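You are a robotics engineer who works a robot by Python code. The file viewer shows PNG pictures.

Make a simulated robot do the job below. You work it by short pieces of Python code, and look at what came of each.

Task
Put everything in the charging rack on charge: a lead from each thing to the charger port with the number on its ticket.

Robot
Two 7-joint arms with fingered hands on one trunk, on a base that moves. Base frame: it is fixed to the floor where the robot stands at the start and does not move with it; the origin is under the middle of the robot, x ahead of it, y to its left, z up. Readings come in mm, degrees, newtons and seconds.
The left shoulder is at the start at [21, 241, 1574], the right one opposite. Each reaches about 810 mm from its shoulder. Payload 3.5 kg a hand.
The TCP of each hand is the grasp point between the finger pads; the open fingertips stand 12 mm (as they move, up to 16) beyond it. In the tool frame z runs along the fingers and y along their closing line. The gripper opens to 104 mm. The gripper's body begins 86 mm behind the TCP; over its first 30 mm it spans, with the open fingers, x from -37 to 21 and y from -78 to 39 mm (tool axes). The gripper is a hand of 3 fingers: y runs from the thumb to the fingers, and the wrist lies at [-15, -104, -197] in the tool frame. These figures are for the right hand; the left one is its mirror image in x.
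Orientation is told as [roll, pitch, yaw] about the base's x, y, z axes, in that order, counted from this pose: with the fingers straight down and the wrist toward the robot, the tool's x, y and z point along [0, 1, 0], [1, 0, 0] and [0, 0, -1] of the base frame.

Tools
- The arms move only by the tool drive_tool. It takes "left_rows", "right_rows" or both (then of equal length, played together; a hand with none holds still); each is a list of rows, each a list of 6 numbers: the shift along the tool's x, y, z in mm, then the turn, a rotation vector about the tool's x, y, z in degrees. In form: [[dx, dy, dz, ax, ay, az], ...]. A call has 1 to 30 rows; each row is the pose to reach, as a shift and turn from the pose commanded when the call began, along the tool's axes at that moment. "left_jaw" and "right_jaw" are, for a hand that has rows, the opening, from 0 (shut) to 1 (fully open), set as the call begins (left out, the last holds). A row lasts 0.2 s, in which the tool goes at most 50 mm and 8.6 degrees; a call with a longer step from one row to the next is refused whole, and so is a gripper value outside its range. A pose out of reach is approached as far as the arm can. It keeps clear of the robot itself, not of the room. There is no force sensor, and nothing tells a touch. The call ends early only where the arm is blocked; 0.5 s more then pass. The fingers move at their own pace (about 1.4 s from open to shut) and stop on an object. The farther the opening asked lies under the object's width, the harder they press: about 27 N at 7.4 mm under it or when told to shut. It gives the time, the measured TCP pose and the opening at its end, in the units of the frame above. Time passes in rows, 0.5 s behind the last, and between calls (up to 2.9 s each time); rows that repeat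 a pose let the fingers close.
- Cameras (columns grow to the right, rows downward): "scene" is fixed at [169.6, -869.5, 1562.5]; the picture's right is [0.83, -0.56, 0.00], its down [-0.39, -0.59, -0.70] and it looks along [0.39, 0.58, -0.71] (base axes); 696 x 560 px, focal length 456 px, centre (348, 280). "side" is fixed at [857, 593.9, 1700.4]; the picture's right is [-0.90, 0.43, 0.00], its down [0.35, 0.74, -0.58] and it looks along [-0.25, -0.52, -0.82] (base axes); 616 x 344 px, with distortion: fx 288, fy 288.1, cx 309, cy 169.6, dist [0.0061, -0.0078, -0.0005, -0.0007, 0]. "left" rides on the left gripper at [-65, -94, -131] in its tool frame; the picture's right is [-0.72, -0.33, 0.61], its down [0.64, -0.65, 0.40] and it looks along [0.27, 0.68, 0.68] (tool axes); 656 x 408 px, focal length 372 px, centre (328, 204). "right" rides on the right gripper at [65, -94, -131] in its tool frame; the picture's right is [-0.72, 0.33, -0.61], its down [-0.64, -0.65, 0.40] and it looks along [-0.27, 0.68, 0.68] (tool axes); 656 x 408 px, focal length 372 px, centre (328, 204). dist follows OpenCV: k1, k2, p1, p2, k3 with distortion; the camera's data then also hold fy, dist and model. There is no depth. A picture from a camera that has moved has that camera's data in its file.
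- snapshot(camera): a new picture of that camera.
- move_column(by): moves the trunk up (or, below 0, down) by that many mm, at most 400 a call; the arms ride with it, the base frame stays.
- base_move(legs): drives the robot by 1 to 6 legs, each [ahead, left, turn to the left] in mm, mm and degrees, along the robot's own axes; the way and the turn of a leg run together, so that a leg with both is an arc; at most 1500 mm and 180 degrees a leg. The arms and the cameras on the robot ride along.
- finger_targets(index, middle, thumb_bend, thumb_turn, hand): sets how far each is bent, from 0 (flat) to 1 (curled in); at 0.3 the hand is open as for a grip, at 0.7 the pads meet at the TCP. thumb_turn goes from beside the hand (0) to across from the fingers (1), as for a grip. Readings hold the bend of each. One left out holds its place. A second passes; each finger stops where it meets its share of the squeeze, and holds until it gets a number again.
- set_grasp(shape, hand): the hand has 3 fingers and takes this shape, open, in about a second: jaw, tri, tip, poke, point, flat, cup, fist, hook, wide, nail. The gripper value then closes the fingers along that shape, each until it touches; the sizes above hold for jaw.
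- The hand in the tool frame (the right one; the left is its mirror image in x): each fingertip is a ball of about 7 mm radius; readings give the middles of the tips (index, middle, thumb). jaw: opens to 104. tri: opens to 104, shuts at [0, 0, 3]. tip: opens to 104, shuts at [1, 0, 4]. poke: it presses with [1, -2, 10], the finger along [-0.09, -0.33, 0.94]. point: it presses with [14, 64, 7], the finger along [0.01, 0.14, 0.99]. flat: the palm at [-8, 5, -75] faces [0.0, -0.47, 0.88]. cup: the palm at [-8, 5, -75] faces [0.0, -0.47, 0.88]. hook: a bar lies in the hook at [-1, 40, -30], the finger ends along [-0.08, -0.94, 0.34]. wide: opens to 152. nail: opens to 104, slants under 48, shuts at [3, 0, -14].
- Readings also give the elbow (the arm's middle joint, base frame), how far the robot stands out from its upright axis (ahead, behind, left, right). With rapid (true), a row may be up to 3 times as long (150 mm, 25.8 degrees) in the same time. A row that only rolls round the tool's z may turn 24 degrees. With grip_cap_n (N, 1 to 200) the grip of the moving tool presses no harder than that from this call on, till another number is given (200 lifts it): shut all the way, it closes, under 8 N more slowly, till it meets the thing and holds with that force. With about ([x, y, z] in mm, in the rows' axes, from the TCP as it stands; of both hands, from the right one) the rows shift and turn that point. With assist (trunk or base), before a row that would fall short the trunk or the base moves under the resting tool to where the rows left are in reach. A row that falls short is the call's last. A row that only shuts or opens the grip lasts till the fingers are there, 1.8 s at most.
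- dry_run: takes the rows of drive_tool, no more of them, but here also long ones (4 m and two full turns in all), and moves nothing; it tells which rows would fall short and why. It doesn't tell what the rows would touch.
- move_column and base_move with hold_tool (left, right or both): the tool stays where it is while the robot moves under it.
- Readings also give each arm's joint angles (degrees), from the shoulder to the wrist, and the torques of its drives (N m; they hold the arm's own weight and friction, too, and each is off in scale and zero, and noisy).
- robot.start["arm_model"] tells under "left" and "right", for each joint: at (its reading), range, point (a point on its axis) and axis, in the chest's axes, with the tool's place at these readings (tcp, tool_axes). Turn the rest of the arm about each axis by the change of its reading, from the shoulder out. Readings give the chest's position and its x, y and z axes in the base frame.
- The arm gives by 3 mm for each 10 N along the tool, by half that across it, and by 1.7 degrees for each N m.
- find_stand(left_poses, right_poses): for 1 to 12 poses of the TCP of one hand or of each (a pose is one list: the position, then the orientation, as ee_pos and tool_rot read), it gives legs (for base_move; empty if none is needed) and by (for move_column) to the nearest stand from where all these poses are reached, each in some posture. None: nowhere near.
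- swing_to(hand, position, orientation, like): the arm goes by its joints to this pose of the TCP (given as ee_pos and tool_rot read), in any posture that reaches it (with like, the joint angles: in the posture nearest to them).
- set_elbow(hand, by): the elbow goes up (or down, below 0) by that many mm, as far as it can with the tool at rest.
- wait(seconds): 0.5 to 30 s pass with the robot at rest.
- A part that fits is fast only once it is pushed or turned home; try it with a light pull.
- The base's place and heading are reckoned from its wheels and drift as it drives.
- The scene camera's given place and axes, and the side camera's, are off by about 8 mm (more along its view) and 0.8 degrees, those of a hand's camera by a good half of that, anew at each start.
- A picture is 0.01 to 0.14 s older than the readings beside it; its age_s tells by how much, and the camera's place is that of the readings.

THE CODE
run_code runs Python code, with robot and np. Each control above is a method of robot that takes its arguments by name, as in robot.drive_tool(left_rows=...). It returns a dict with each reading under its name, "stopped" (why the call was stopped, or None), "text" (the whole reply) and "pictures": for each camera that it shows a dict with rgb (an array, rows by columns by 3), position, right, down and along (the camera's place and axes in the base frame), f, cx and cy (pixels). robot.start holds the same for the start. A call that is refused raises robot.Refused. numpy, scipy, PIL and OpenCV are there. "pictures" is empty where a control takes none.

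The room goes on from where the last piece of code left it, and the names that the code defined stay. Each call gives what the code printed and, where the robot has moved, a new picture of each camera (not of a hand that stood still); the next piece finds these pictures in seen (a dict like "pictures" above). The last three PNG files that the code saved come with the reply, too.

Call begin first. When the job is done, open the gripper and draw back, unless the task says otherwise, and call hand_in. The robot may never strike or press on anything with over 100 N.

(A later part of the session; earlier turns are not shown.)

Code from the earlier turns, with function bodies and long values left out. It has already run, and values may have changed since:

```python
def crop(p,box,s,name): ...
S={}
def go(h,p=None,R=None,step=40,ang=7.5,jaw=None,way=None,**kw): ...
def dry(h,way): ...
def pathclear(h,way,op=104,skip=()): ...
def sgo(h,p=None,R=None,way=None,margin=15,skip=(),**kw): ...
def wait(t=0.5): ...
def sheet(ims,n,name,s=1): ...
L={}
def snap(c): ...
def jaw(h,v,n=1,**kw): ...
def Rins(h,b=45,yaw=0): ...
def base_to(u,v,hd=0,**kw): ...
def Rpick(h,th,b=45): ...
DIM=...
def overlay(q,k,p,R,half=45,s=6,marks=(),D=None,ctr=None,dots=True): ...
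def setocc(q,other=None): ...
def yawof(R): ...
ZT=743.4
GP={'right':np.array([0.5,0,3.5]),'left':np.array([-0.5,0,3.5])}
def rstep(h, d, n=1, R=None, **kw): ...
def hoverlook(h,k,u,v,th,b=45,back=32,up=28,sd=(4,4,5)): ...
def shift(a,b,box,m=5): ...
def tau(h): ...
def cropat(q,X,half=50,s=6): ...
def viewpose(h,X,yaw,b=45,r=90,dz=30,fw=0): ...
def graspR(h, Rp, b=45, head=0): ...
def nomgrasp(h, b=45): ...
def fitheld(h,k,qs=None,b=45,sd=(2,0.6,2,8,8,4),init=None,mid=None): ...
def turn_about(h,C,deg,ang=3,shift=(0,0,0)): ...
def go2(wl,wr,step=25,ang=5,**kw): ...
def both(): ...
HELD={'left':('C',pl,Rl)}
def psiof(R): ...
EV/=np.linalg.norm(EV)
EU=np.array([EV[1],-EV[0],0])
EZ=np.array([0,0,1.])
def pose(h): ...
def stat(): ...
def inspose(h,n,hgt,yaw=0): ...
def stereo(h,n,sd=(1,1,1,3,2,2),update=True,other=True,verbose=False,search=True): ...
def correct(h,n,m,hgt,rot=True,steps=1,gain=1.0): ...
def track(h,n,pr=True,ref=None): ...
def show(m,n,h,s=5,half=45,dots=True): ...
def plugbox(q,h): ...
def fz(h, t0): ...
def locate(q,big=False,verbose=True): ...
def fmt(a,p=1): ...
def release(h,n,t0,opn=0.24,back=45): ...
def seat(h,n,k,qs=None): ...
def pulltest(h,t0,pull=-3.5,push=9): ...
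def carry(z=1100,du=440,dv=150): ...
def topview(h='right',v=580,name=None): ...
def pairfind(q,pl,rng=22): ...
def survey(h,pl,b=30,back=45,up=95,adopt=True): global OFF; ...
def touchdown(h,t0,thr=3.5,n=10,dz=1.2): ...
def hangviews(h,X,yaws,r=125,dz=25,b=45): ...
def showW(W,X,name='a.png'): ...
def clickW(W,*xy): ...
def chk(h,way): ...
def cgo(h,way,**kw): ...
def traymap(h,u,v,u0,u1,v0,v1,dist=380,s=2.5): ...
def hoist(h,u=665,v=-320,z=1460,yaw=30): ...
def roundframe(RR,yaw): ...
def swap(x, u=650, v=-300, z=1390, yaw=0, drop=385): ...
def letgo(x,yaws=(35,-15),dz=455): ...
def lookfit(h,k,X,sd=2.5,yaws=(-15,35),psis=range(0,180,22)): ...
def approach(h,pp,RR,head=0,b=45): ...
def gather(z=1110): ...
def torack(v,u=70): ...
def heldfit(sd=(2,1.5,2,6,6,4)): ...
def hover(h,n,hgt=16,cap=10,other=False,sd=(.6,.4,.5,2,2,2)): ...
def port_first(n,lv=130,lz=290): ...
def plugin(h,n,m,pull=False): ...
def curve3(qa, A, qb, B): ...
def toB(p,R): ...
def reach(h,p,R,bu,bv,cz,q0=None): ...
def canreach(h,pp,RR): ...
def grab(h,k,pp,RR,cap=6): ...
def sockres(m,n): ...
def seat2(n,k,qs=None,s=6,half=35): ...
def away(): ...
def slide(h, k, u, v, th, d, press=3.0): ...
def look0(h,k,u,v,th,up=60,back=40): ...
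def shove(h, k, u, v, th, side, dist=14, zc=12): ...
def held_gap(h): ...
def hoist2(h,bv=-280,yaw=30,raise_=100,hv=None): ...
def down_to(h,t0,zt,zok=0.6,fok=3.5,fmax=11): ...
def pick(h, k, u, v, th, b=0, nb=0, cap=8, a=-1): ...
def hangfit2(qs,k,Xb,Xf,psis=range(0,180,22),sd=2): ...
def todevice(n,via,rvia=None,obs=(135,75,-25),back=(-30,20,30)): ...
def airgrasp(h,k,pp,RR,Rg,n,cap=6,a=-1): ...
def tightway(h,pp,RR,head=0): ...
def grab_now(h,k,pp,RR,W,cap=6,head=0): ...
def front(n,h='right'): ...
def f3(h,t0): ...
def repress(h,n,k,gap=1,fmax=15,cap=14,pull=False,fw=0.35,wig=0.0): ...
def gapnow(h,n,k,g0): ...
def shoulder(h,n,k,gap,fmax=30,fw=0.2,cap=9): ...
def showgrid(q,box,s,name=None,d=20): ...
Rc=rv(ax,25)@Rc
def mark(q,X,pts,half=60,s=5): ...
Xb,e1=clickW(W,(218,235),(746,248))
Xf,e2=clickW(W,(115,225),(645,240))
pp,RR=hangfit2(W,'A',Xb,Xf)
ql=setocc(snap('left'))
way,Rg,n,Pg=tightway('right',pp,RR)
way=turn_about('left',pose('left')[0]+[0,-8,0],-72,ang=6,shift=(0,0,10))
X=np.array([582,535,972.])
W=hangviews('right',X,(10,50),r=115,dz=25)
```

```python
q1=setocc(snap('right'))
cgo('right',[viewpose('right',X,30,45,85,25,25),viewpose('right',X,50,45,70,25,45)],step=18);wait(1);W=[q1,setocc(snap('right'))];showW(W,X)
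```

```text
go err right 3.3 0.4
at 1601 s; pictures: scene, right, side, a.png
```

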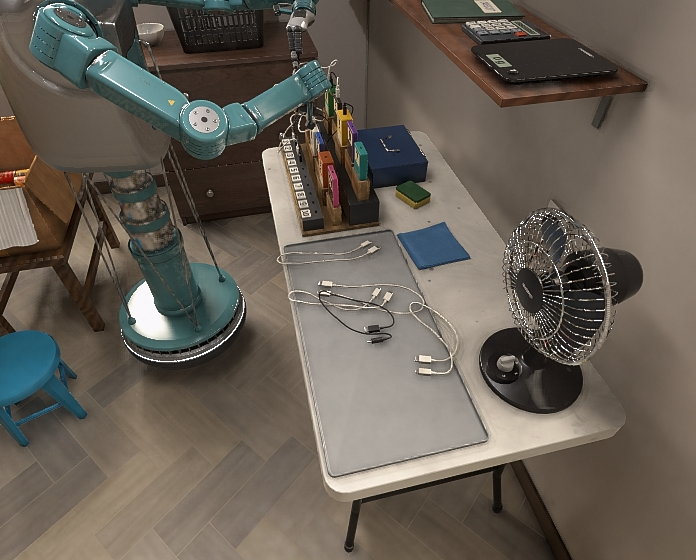

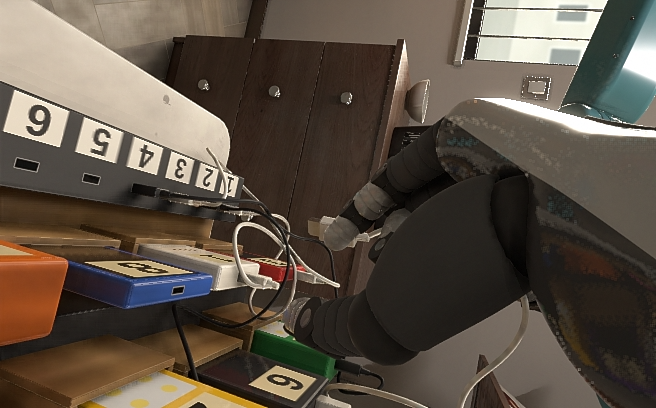

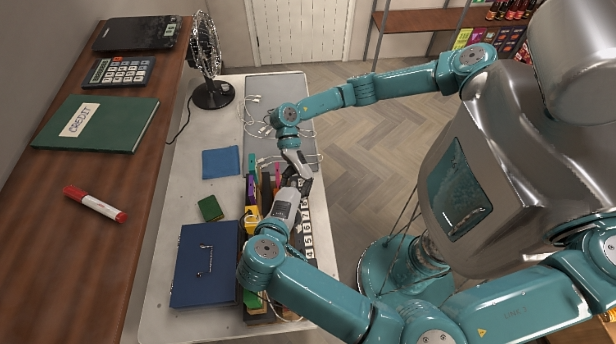

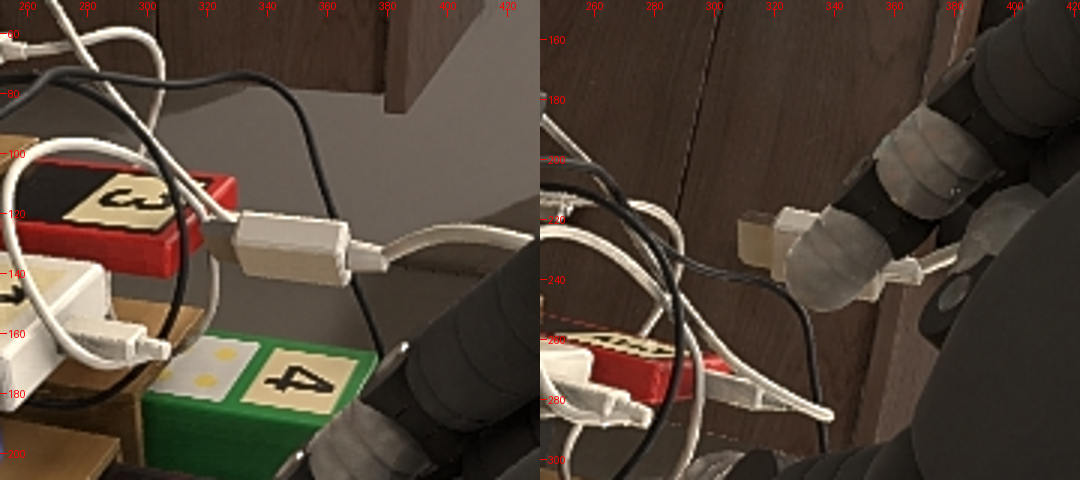

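```python
Xb,e1=clickW(W,(346,254),(880,268));Xf,e2=clickW(W,(237,242),(775,243));print(Xb,Xf,e1,e2)
pp,RR=hangfit2(W,'A',Xb,Xf);print(psiof(RR)-90);sheet([overlay(q,'A',pp,RR,36,5) for q in W],3,'a.png')
Rg,n=graspR('right',RR,45,0);Pg=pp-Rg@GP['right']
way=[viewpose('right',pp,15,45,85,20,35),viewpose('right',pp,-25,45,85,15,20),(pp-58*n-25*Rg[:,1],Rg),(Pg-50*n,Rg)]
print(dry('right',way+[(Pg,Rg)]),pathclear('right',way+[(Pg,Rg)],31,()))
```

```text
[584.6 538.9 988.3] [583.8 536.9 963.1] [0.2, 0.2] [0.2, 0.2]
hang [583.9 536.8 976.9] axis [-0.01, -0.04, -1.0] psi 39.0 [(22, 4.44), (44, 4.43), (66, 4.36), (154, 4.13)] 0.28 [0.1 0.3 0.2 0.8 0.6 0.7]
-50.95622525826359
every row is in reach
right fingertips at the last pose, as now bent (base frame): [[762.0, 262.0, 976.0], [730.0, 286.0, 1018.0], [716.0, 251.0, 978.0]] (58.7, 'front')
at 1601 s; pictures: scene, side, a.png
```

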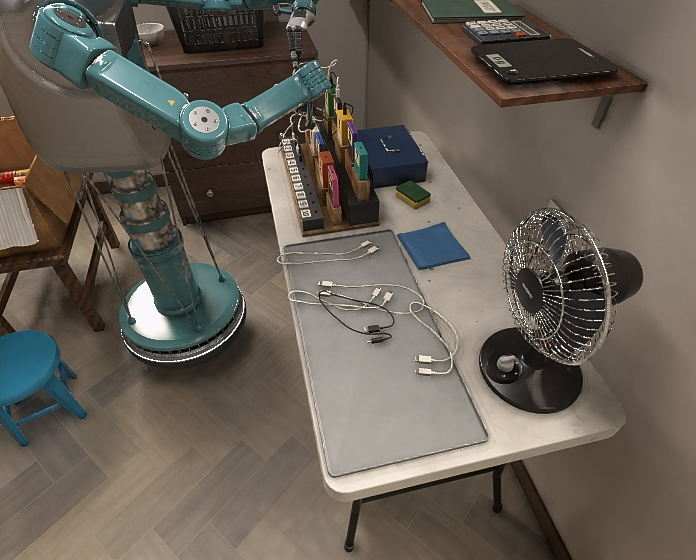

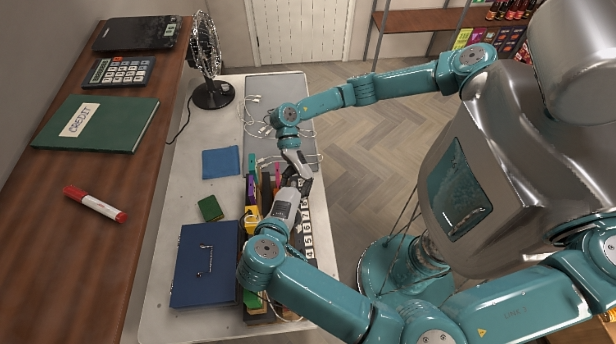

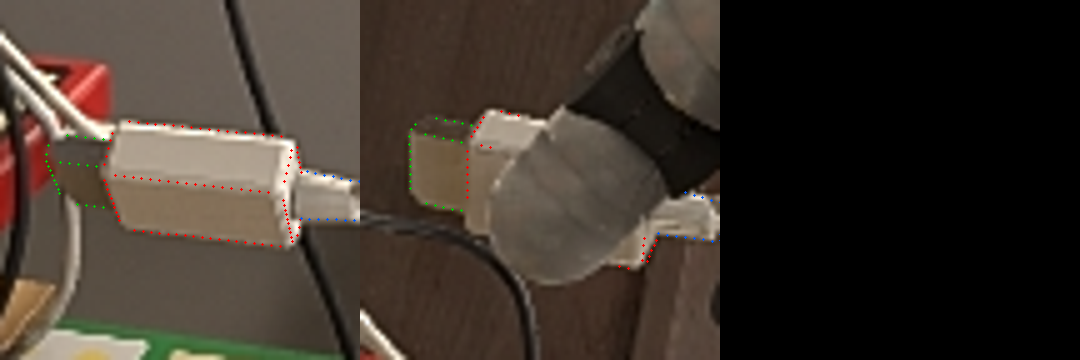

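```python
sgo('right',way=way,step=20,ang=6);o=airgrasp('right','A',pp,RR,Rg,n,cap=7)
if held_gap('right')>14:
    jaw('left',0.28,n=3);pl_,Rl_=pose('left');go('left',pl_-60*Rl_[:,2]-10*Rl_[:,0],step=15)
    cgo('left',[([540,660,1120],Rins('left',45,-20)),([525,680,1030],Rins('left'))],step=25)
    P,R=inspose('right','p6',18)
    cgo('right',[([560,490,950],Rins('right',45,-10)),(P+[-30,0,45],R),(P+[-20,0,2],R),(P,R)],step=15,margin=5)
    cgo('left',[([515,640,960],Rins('left')),([525,600,905],Rins('left'))],step=25);jaw('right',0,n=3,grip_cap_n=13);wait(.5)
    m=stereo('right','p6',sd=(1.5,1,1.5,5,5,4));o+=m['o'];print([q['nlm'] for q in m['qs']],held_gap('right'))
sheet(o,4,'a.png')
```

```text
go err right 3.8 0.1
moved [0.8 2.8 -2.4] off [3.5 3.6 -4.8] 4.28 0.36
gap 15.3 [[1.0, 10.9, 4.4], [-8.6, -2.5, -58.8], [0.0, -15.0, 3.1]]
go err left 3.7 0.2
tip [ 0.01 -4.38 18.13] rot [-3.5  2.5 -1.4] slip [-0.  -1.2  1.4  0.9  2.7 -3.2] rms 0.29 104
[8, 10] 14.1
at 1627 s; pictures: scene, right, left, side, a.png
```

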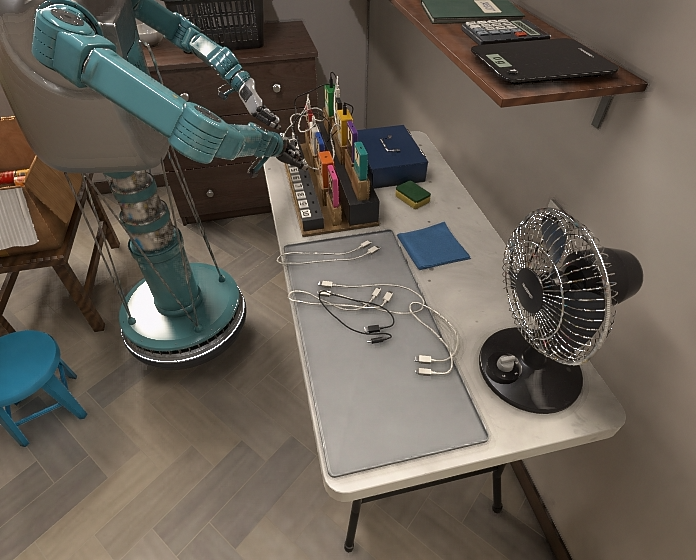

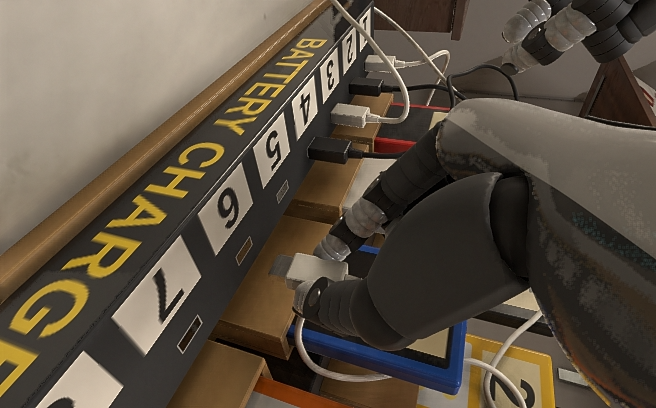

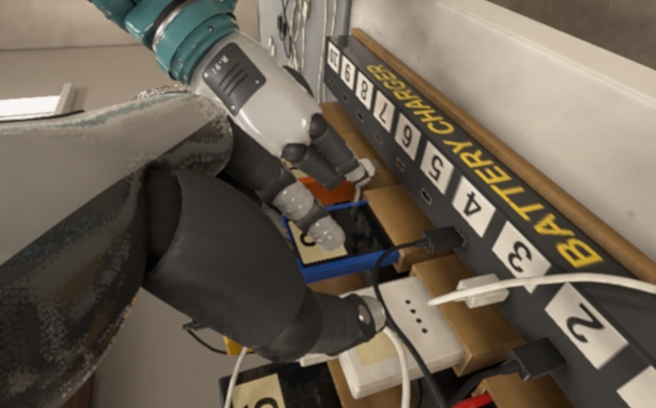

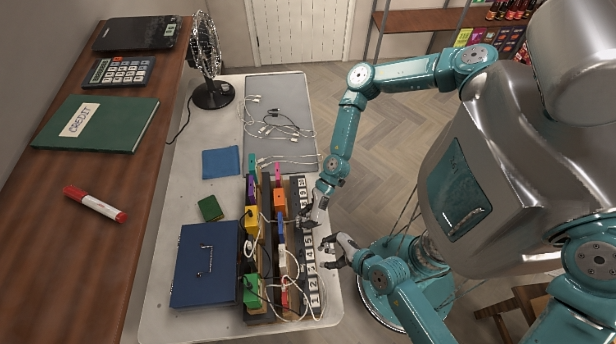

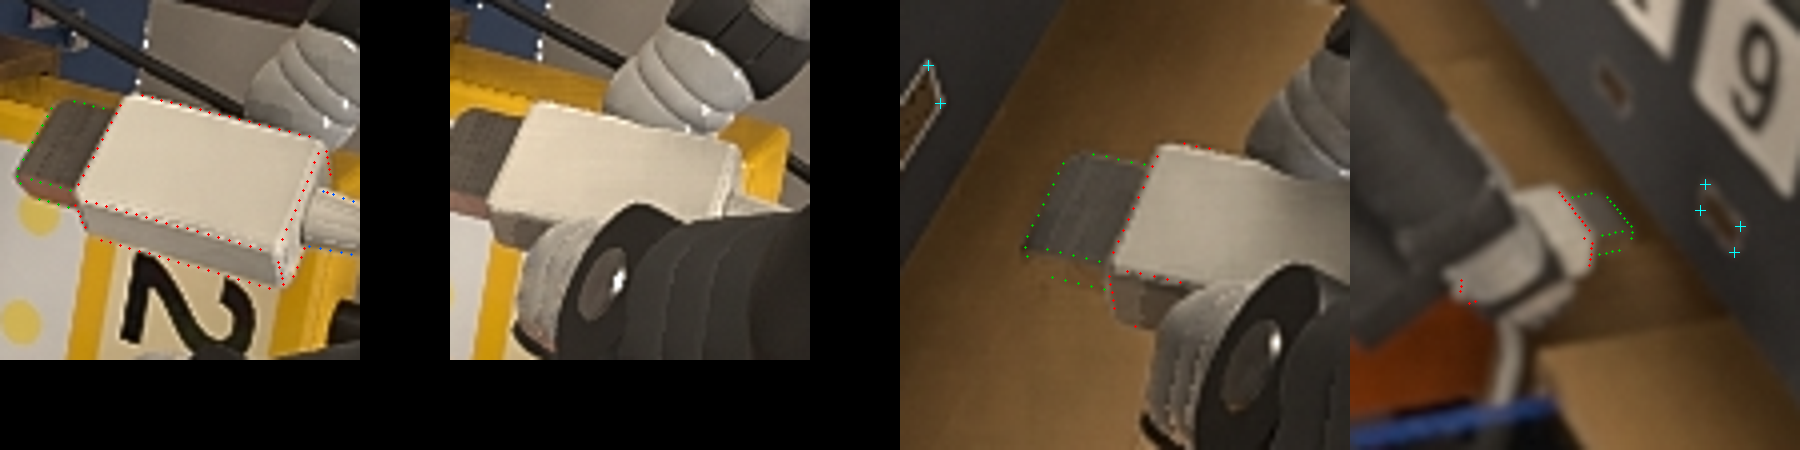

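```python
def insert2(h,n,m,push=10,fw=0.15):
    k=HELD[h][0];tl=DIM[k]['tl'];o=[]
    correct(h,n,m,5,steps=2);m=track(h,n,False);log=[fmt(m['e'])]
    for i in range(6):
        e=m['e'][:2]
        if np.hypot(*e)<0.6 and m['e'][2]<3.2: break
        if abs(m['rot'][:2]).max()>1.3: correct(h,n,m,3)
        else: rstep(h,-0.7*(e[0]*EU+e[1]*EV)+EZ*(2.2-m['e'][2]))
        m=track(h,n,False);log.append(fmt(m['e']))
    print('aim',' '.join(log),'lm',m['qs'][0]['nlm']);q0=m['qs'][0];bx=plugbox(q0,h);t0=tau(h);o.append(show(m,n,h,4));log=[];ok=False
    for i in range(12):
        e=m['e'][:2];lat=-0.4*(e[0]*EU+e[1]*EV)*(np.hypot(*e)>0.5)*(m['qs'][0]['nlm']>=2)
        rstep(h,lat-EZ*1.5);f=fz(h,t0);m=track(h,n,False);sl=shift(q0,m['qs'][0],bx,12);z=m['e'][2]
        log.append('%s f%.0f s%s'%(fmt(m['e']),f,fmt(sl[:2],0)))
        if z>-2.2 and (f>6.5 or (np.hypot(*sl[:2])>5 and sl[2]>.7)): print('JAM at the mouth');break
        if z<-3.6: ok=True;break
    print(' | '.join(log));o.append(show(m,n,h,4,dots=False))
    if ok:
        rstep(h,-EZ*push+fw*push*EU,2);f=fz(h,t0);m=track(h,n,False);sl=shift(q0,m['qs'][0],bx,14);print('push',fmt(m['e']),'f%.0f'%f,fmt(f3(h,t0),0),'s',fmt(sl[:2],0));o.append(show(m,n,h,4,dots=False))
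    return ok,t0,m,o
ok,t0,m,o=insert2('right','p6',m,push=12);sheet(o,3,'a.png')
```

```text
aim [0.5 1.1 5.1] [-0.3 -0.3 1.4] lm 6
[-0.1 -0.2 0.3] f-0 s[0 0] | [0.1 -0.1 -0.7] f1 s[0 0] | [0.2 0.0 -1.7] f2 s[1 0] | [0.1 0.2 -2.5] f4 s[0 0] | [0.9 -0.0 -3.1] f6 s[1 -0] | [0.8 0.7 -4.0] f7 s[2 0]
push [1.7 1.3 -12.2] f14 [1 2 12] s [6 1]
at 1631 s; pictures: scene, right, side, a.png
```

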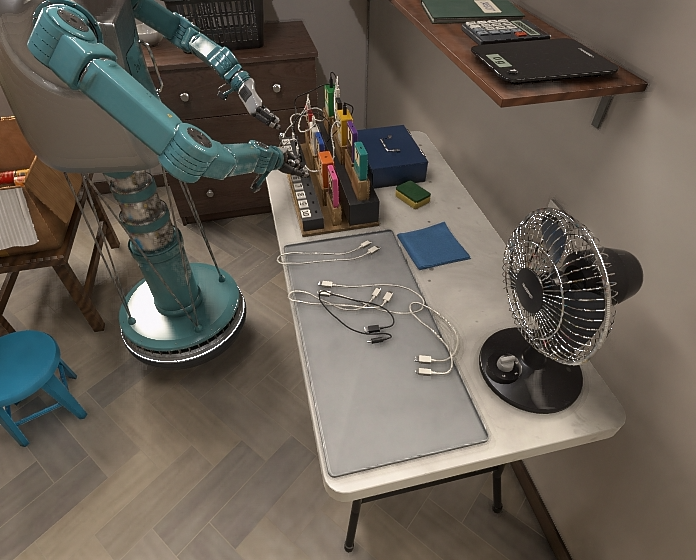

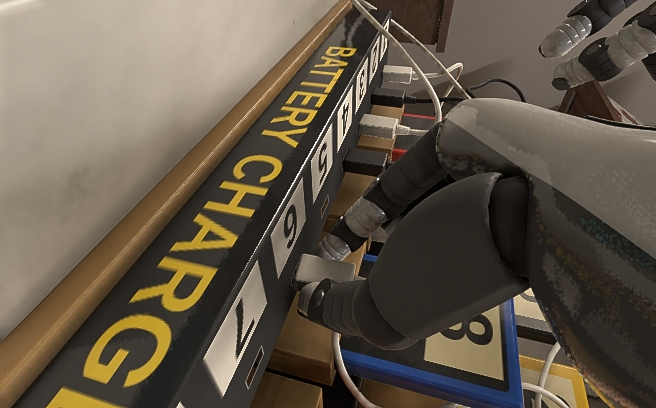

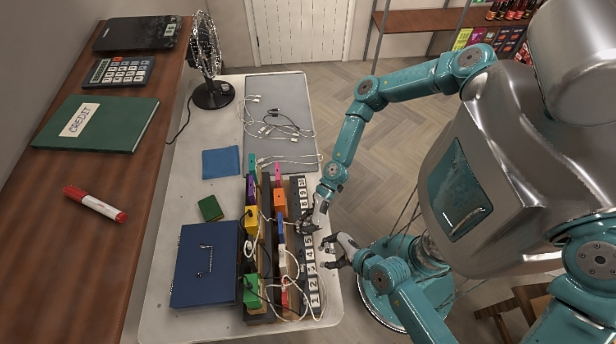

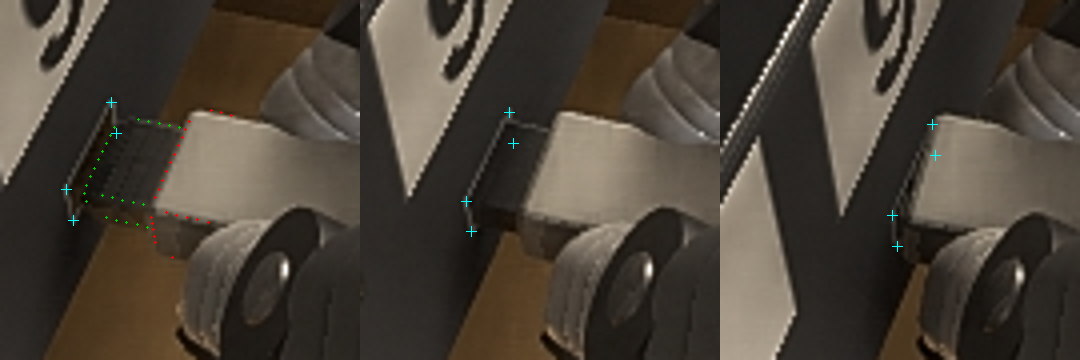

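```python
g,r,im=gapnow('right','p6','A',1.5);print('gap %.2f'%g,fmt(r));o=[im]
for i in range(2):
    rstep('right',-EZ*6+0.4*EU-0.6*EV,1);f=fz('right',t0);g,r,im=gapnow('right','p6','A',1);print('f%.0f'%f,fmt(f3('right',t0),0),'gap %.2f'%g,fmt(r),fmt(pose('right')[0]-L['p6']),held_gap('right'));o.append(im)
    if g<0.5: break
sheet(o,3,'a.png')
```

```text
gap 1.33 [-5.3 6.7 -0.3]
f16 [5 6 11] gap 2.27 [-0.8 3.8 0.3] [-2.8 2.4 10.8] 14.0
f27 [3 3 24] gap 2.26 [-0.4 4.0 0.6] [-2.8 2.7 10.6] 13.9
at 1632 s; pictures: scene, right, side, a.png
```

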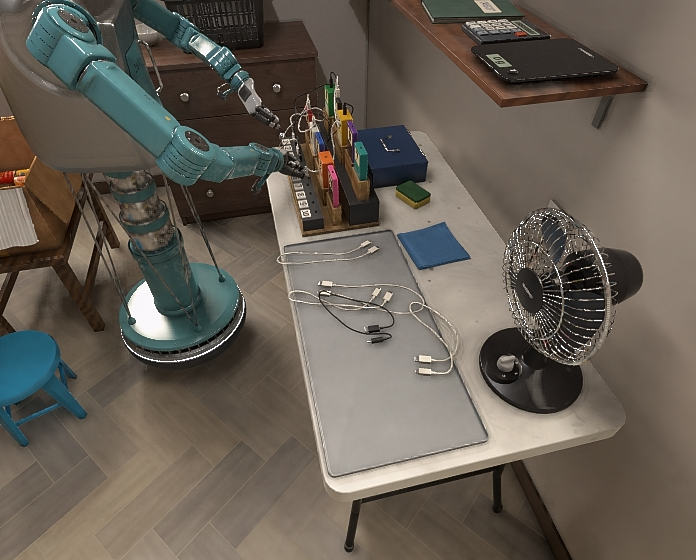

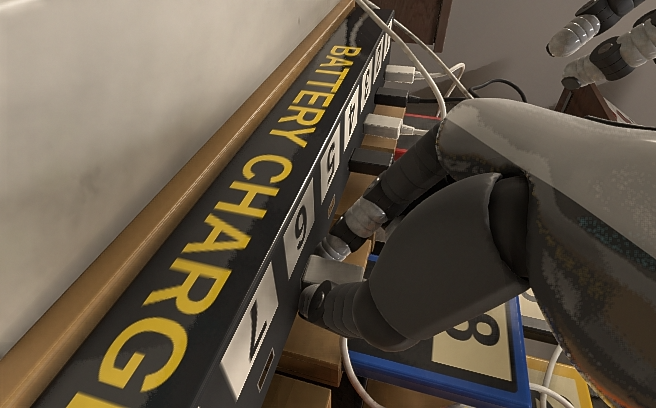

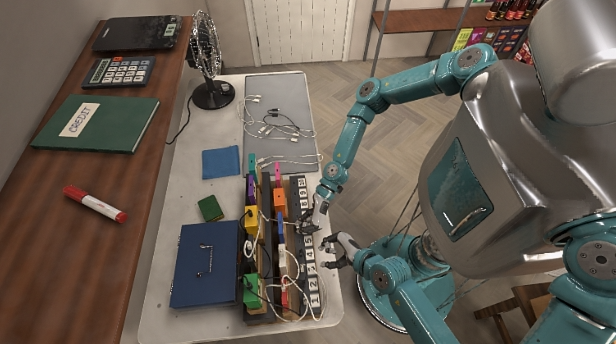

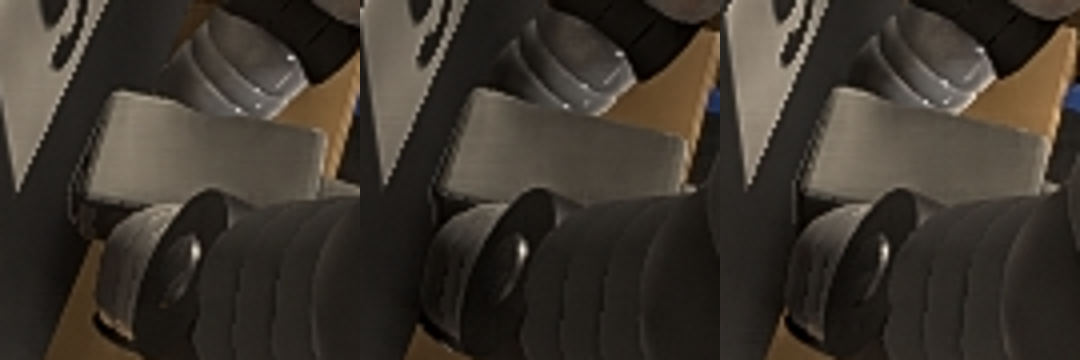

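```python
rstep('right',EZ*6,2);release('right','p6',t0);HELD['right']=None;rstep('right',[-10,-15,22],2);wait(.5)
ql,qr=both();ql,qr=locate(ql),locate(qr);o=seat2('p6','A',[ql,qr],s=5,half=45)
sheet(o+[cropat(q,L['p6']+[0,0,30],112,2) for q in(ql,qr)],2,'a.png')
```

```text
loc left [1.1 0.6 0.4] yaw -0.09 10 bad [] sd [0.28, 0.08, 0.23]
loc right [ 0.4 -1.3 -0.8] yaw 0.01 8 bad [] sd [0.25, 0.1, 0.15]
seat p6 base [0.12, -0.01, 0.32] rot [ 0.8  2.9 -1.5] 0.25 221 [10, 8]
at 1641 s; pictures: scene, right, side, a.png
```

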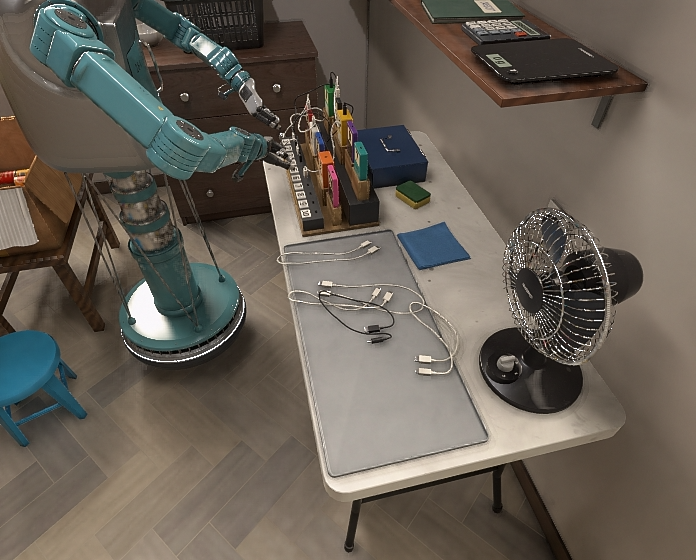

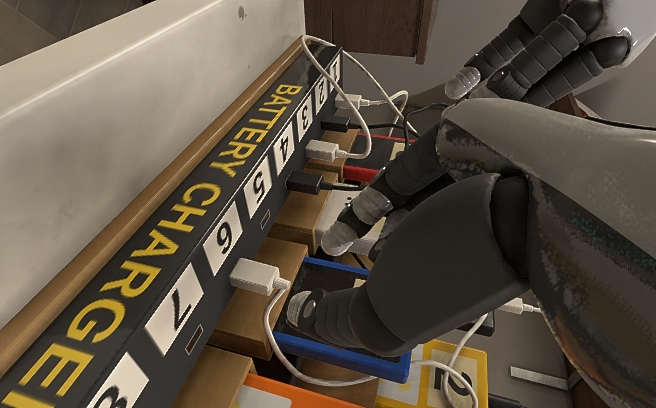

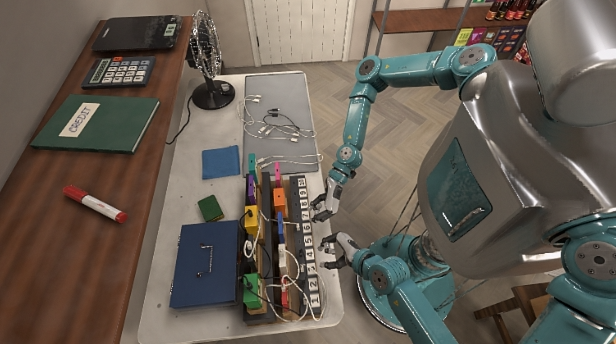

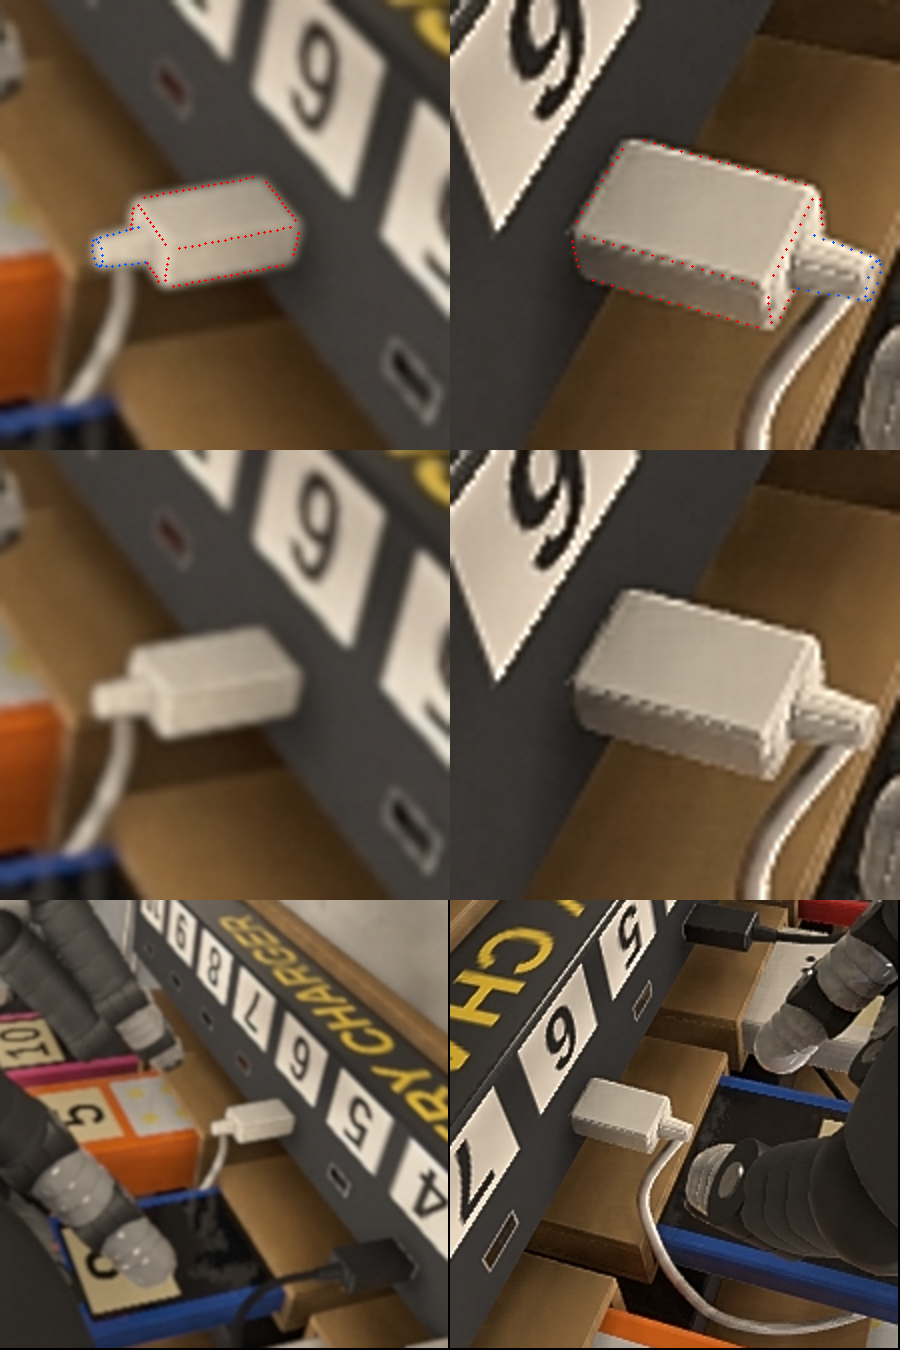

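```python
def away():
    a,b=carry();pl_=pose('left')[0];pr_=pose('right')[0]
    m=lambda p:np.array([max(p[0]-35,510),p[1],max(p[2]+70,960)])
    go2([(m(pl_)+[0,15,0],Rins('left')),a],[(m(pr_)-[0,15,0],Rins('right')),b],step=30)
away();q=topview('right',500);crop(q,(0,0,440,408),2,'b.png');cgo('right',[carry()[1]],step=35)
base_to(70,-60);base_to(190,-60)
q,im=traymap('right',660,-110,480,820,-290,80,dist=380,s=2.5);im.save('a.png');stat()
```

```text
base [184.9 -55.5] 0.2 chest [ 215.4  -61.8 1267.1] t 1657.2
left [ 625.3   94.7 1100. ] rpy [ 45.  -0. -90.] open 30.2 q [ 65  65 -60 138  60 -49 -31] elb [ 367.  443. 1202.]
right [ 628.8 -206.7  963.6] rpy [ 0. 14. 18.] open 24.3 q [  93   44 -104  115   60  -64   63] elb [ 476. -488. 1250.]
at 1657 s; pictures: scene, right, left, side, b.png, a.png
```

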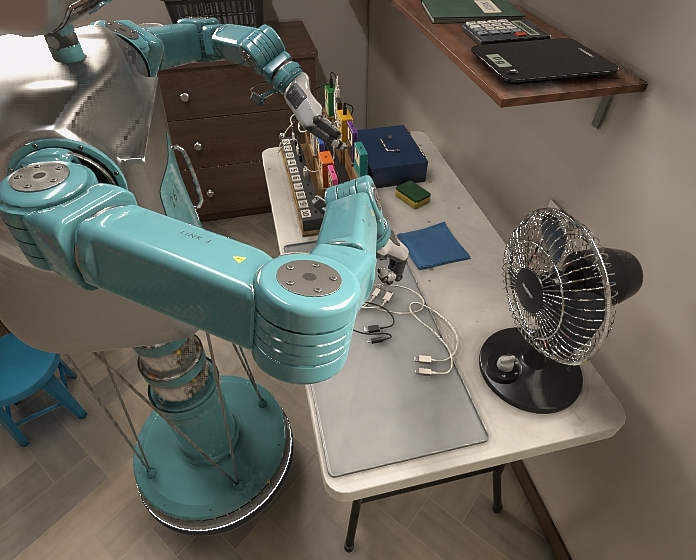

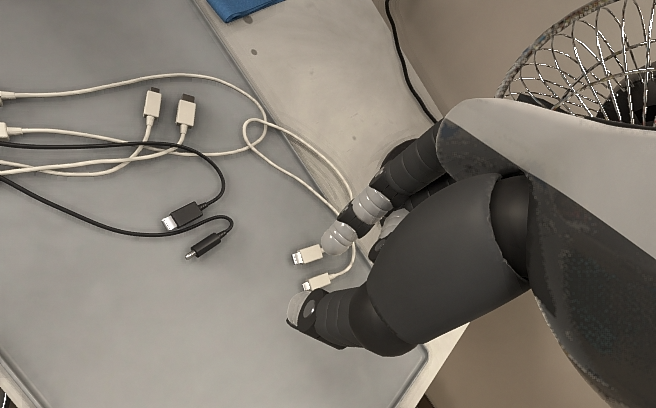

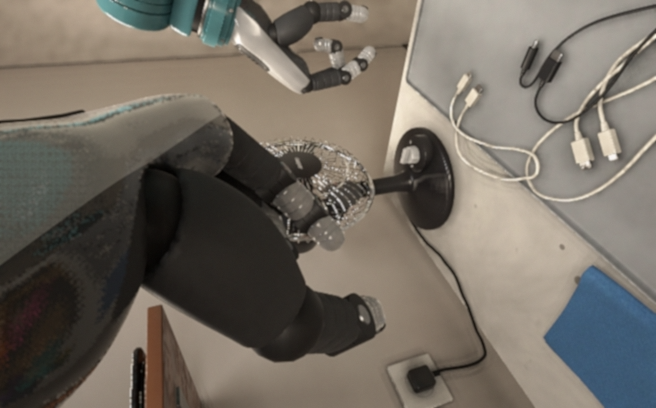

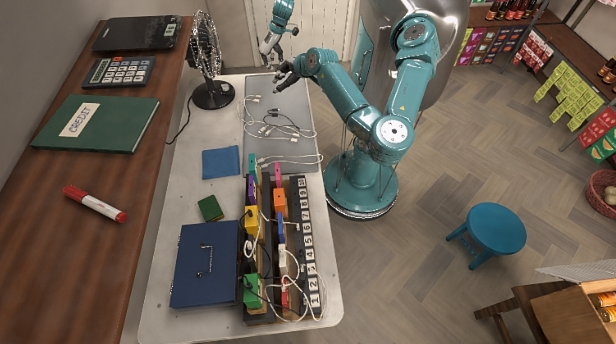

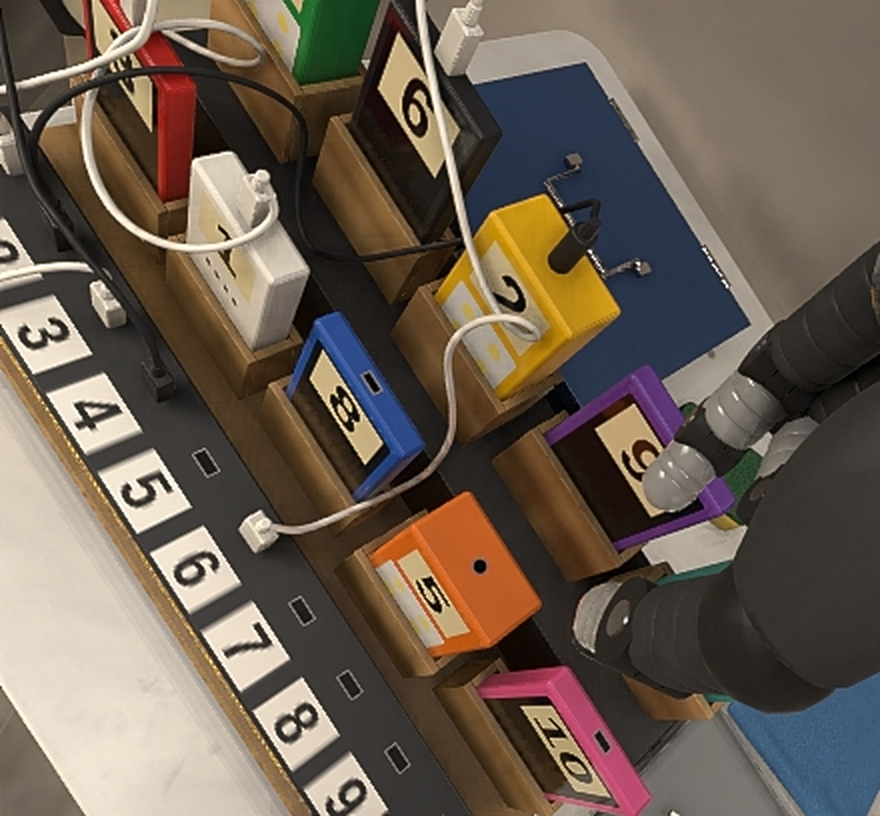

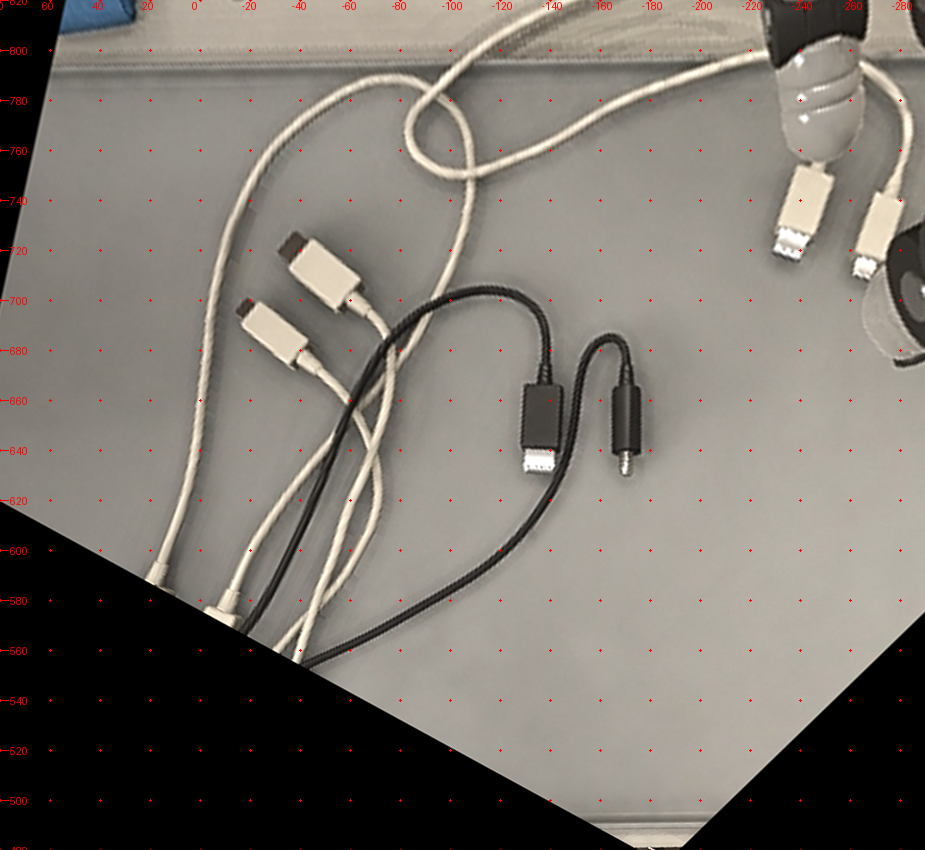

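```python
R=Rpick('right',178,0);t=dry('right',[([680,-150,850],R),([690,-125,778],R),([654,-130,749],R)]);print(t)
if 'every row' in t:
    u,v,th,im=look0('right','A',654,-137,178,up=35,back=32);th%=360;o=[im]
    o+=shove('right','A',u,v,th,-1,dist=16,zc=13)
    u,v,th,im=look0('right','A',u,v+15,th,up=35,back=32);th%=360;o.append(im);sheet(o,4,'b.png')
    o=pick('right','A',u,v,th,nb=-1);sheet(o,3,'a.png')
```

```text
every row is in reach
right fingertips at the last pose, as now bent (base frame): [[534.0, -357.0, 746.0], [531.0, -383.0, 797.0], [516.0, -393.0, 747.0]]
plug [ 653.5 -134.9  747.9] 176.7 4.38 0.37 131
[-0.8 0.9 0.5]
plug [ 656.2 -118.5  747.9] 168.4 4.25 0.32 129
plug [ 657.4 -120.6  747.9] 168.6 4.38 0.32 126
plug [ 657.3 -118.6  747.9] 168.4 4.18 0.31 133
down 5.4:0 5.4:0 3.9:0 1.9:1 1.8:2
down 2.8:7 2.7:9 2.9:11
at [-1.6 1.5 2.9]
gap 14.4 [[0.5, 10.0, 4.2], [-7.9, -2.5, -58.0], [0.6, -15.0, 3.4]]
held right offs(a,w,n) [-0.9 -0.4  6.9] rot [-1.4 -2.1 -3.2] 3.93 0.48 61 [0.3 0.7 0.9 2.2 2.2 1.5]
at 1680 s; pictures: scene, right, side, b.png, a.png
```

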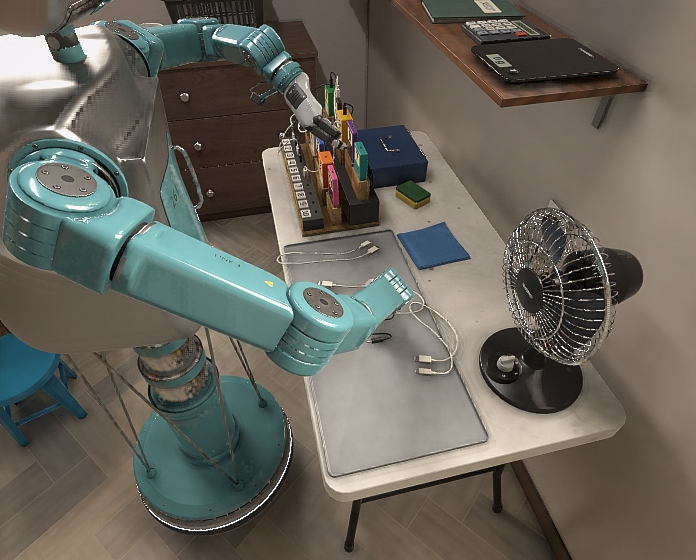

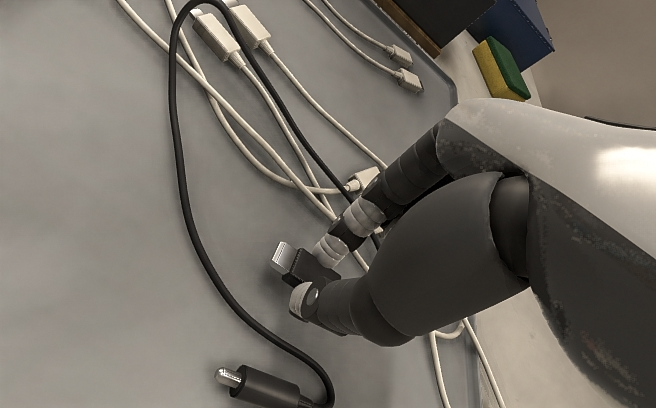

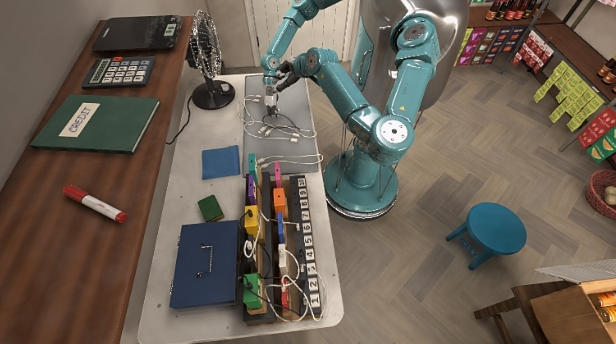

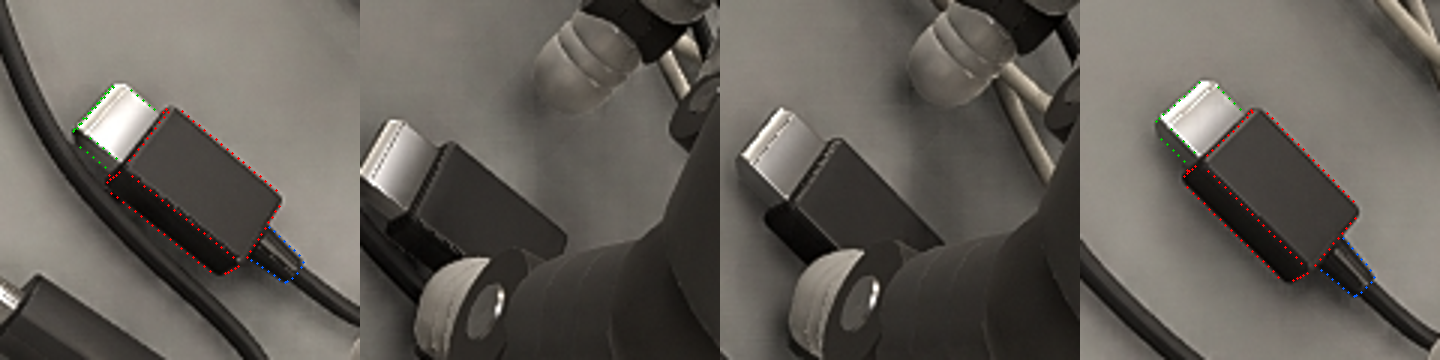

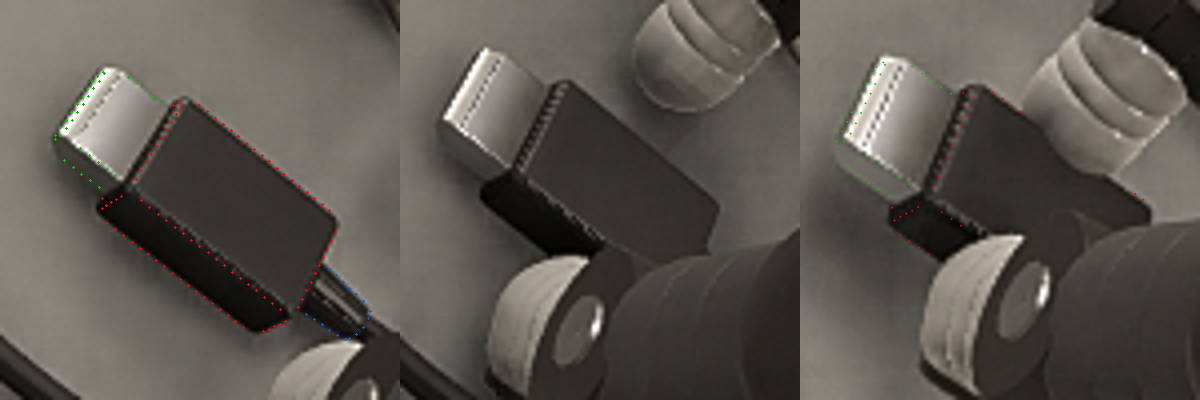

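```python
def down_to(h,t0,zt,zok=3.6,fok=4.5,fmax=9):
    log=[]
    for i in range(14):
        rstep(h,[0,0,-1.2]);f=fz(h,t0);z=pose(h)[0][2]-zt;log.append('%.1f:%.0f'%(z,f))
        if (z<zok and f>fok) or f>fmax or z<-2.5: break
    print('down',' '.join(log));return f
def pick(h,k,u,v,th,b=0,nb=0,cap=8,a=-1,looks=2):
    w=2*DIM[k]['hw'];op=w+(11 if nb else 9);jaw(h,op/104)
    q1,p,Rp=hoverlook(h,k,u,v,th,b,back=30,up=28,sd=(2,2,3))
    q2,p,Rp=hoverlook(h,k,p[0],p[1],yawof(Rp),b,back=16,up=15,sd=(1,1,1));o=[overlay(q2,k,p,Rp,50,4)]
    R=Rpick(h,yawof(Rp),b);tgt=np.array([p[0],p[1],ZT+7])+a*Rp[:,0]-R@GP[h];y=R[:,1];bias=-nb*3.0*y
    rstep(h,tgt+bias+[0,0,15]-pose(h)[0],2,R);rstep(h,tgt+bias+[0,0,7.5]-pose(h)[0],2);t0=tau(h)
    if nb:
        down_to(h,t0,tgt[2],3.6,-5);rstep(h,nb*3.0*y,2)
    down_to(h,t0,tgt[2]);print('at',fmt(pose(h)[0]-tgt));o.append(cropat(snap(h),p,50,4))
    jaw(h,0,n=4,grip_cap_n=cap+3);print('closed',held_gap(h),'f %.0f'%fz(h,t0))
    for i in range(3): rstep(h,[0,0,1.5],1)
    jaw(h,0,n=1,grip_cap_n=cap);rstep(h,[0,0,14],4);wait(.5);print('gap',held_gap(h),S[h+'_fingertips'])
    N=nomgrasp(h,b);pl,Rl,oo=fitheld(h,k,b=b,init=(GP[h]+N@[-a,0,4],N),sd=(1.5,.7,1.5,6,6,4));HELD[h]=(k,pl,Rl)
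    return o+[oo[0].resize((400,400))]
p_,R_=pose('right');rstep('right',[0,0,753.5-(p_+R_@GP['right'])[2]+1.5],4);jaw('right',0.26,n=3);rstep('right',[0,0,25],3)
u,v,th,im=look0('right','A',657,-119,168,up=30,back=30);th%=360
o=pick('right','A',u,v,th);sheet(o,3,'a.png')
```

```text
plug [ 655.5 -119.6  747.9] 170.7 4.28 0.33 125
plug [ 655.1 -119.7  747.9] 170.7 4.33 0.3 127
plug [ 655.6 -117.5  747.9] 170.6 4.1 0.31 125
down 5.4:1 4.0:0 1.6:0 2.0:1 2.2:5
at [-0.6 2.4 2.2]
closed 15.3 f 9
gap 14.8 [[0.8, 10.9, 5.0], [-8.5, -2.0, -59.2], [1.3, -14.5, 2.7]]
held right offs(a,w,n) [-0.  -0.   6.6] rot [0.7 4.7 0.5] 4.1 0.33 59 [0.3 0.6 0.8 1.9 1.7 1.2]
at 1700 s; pictures: scene, right, side, a.png
```

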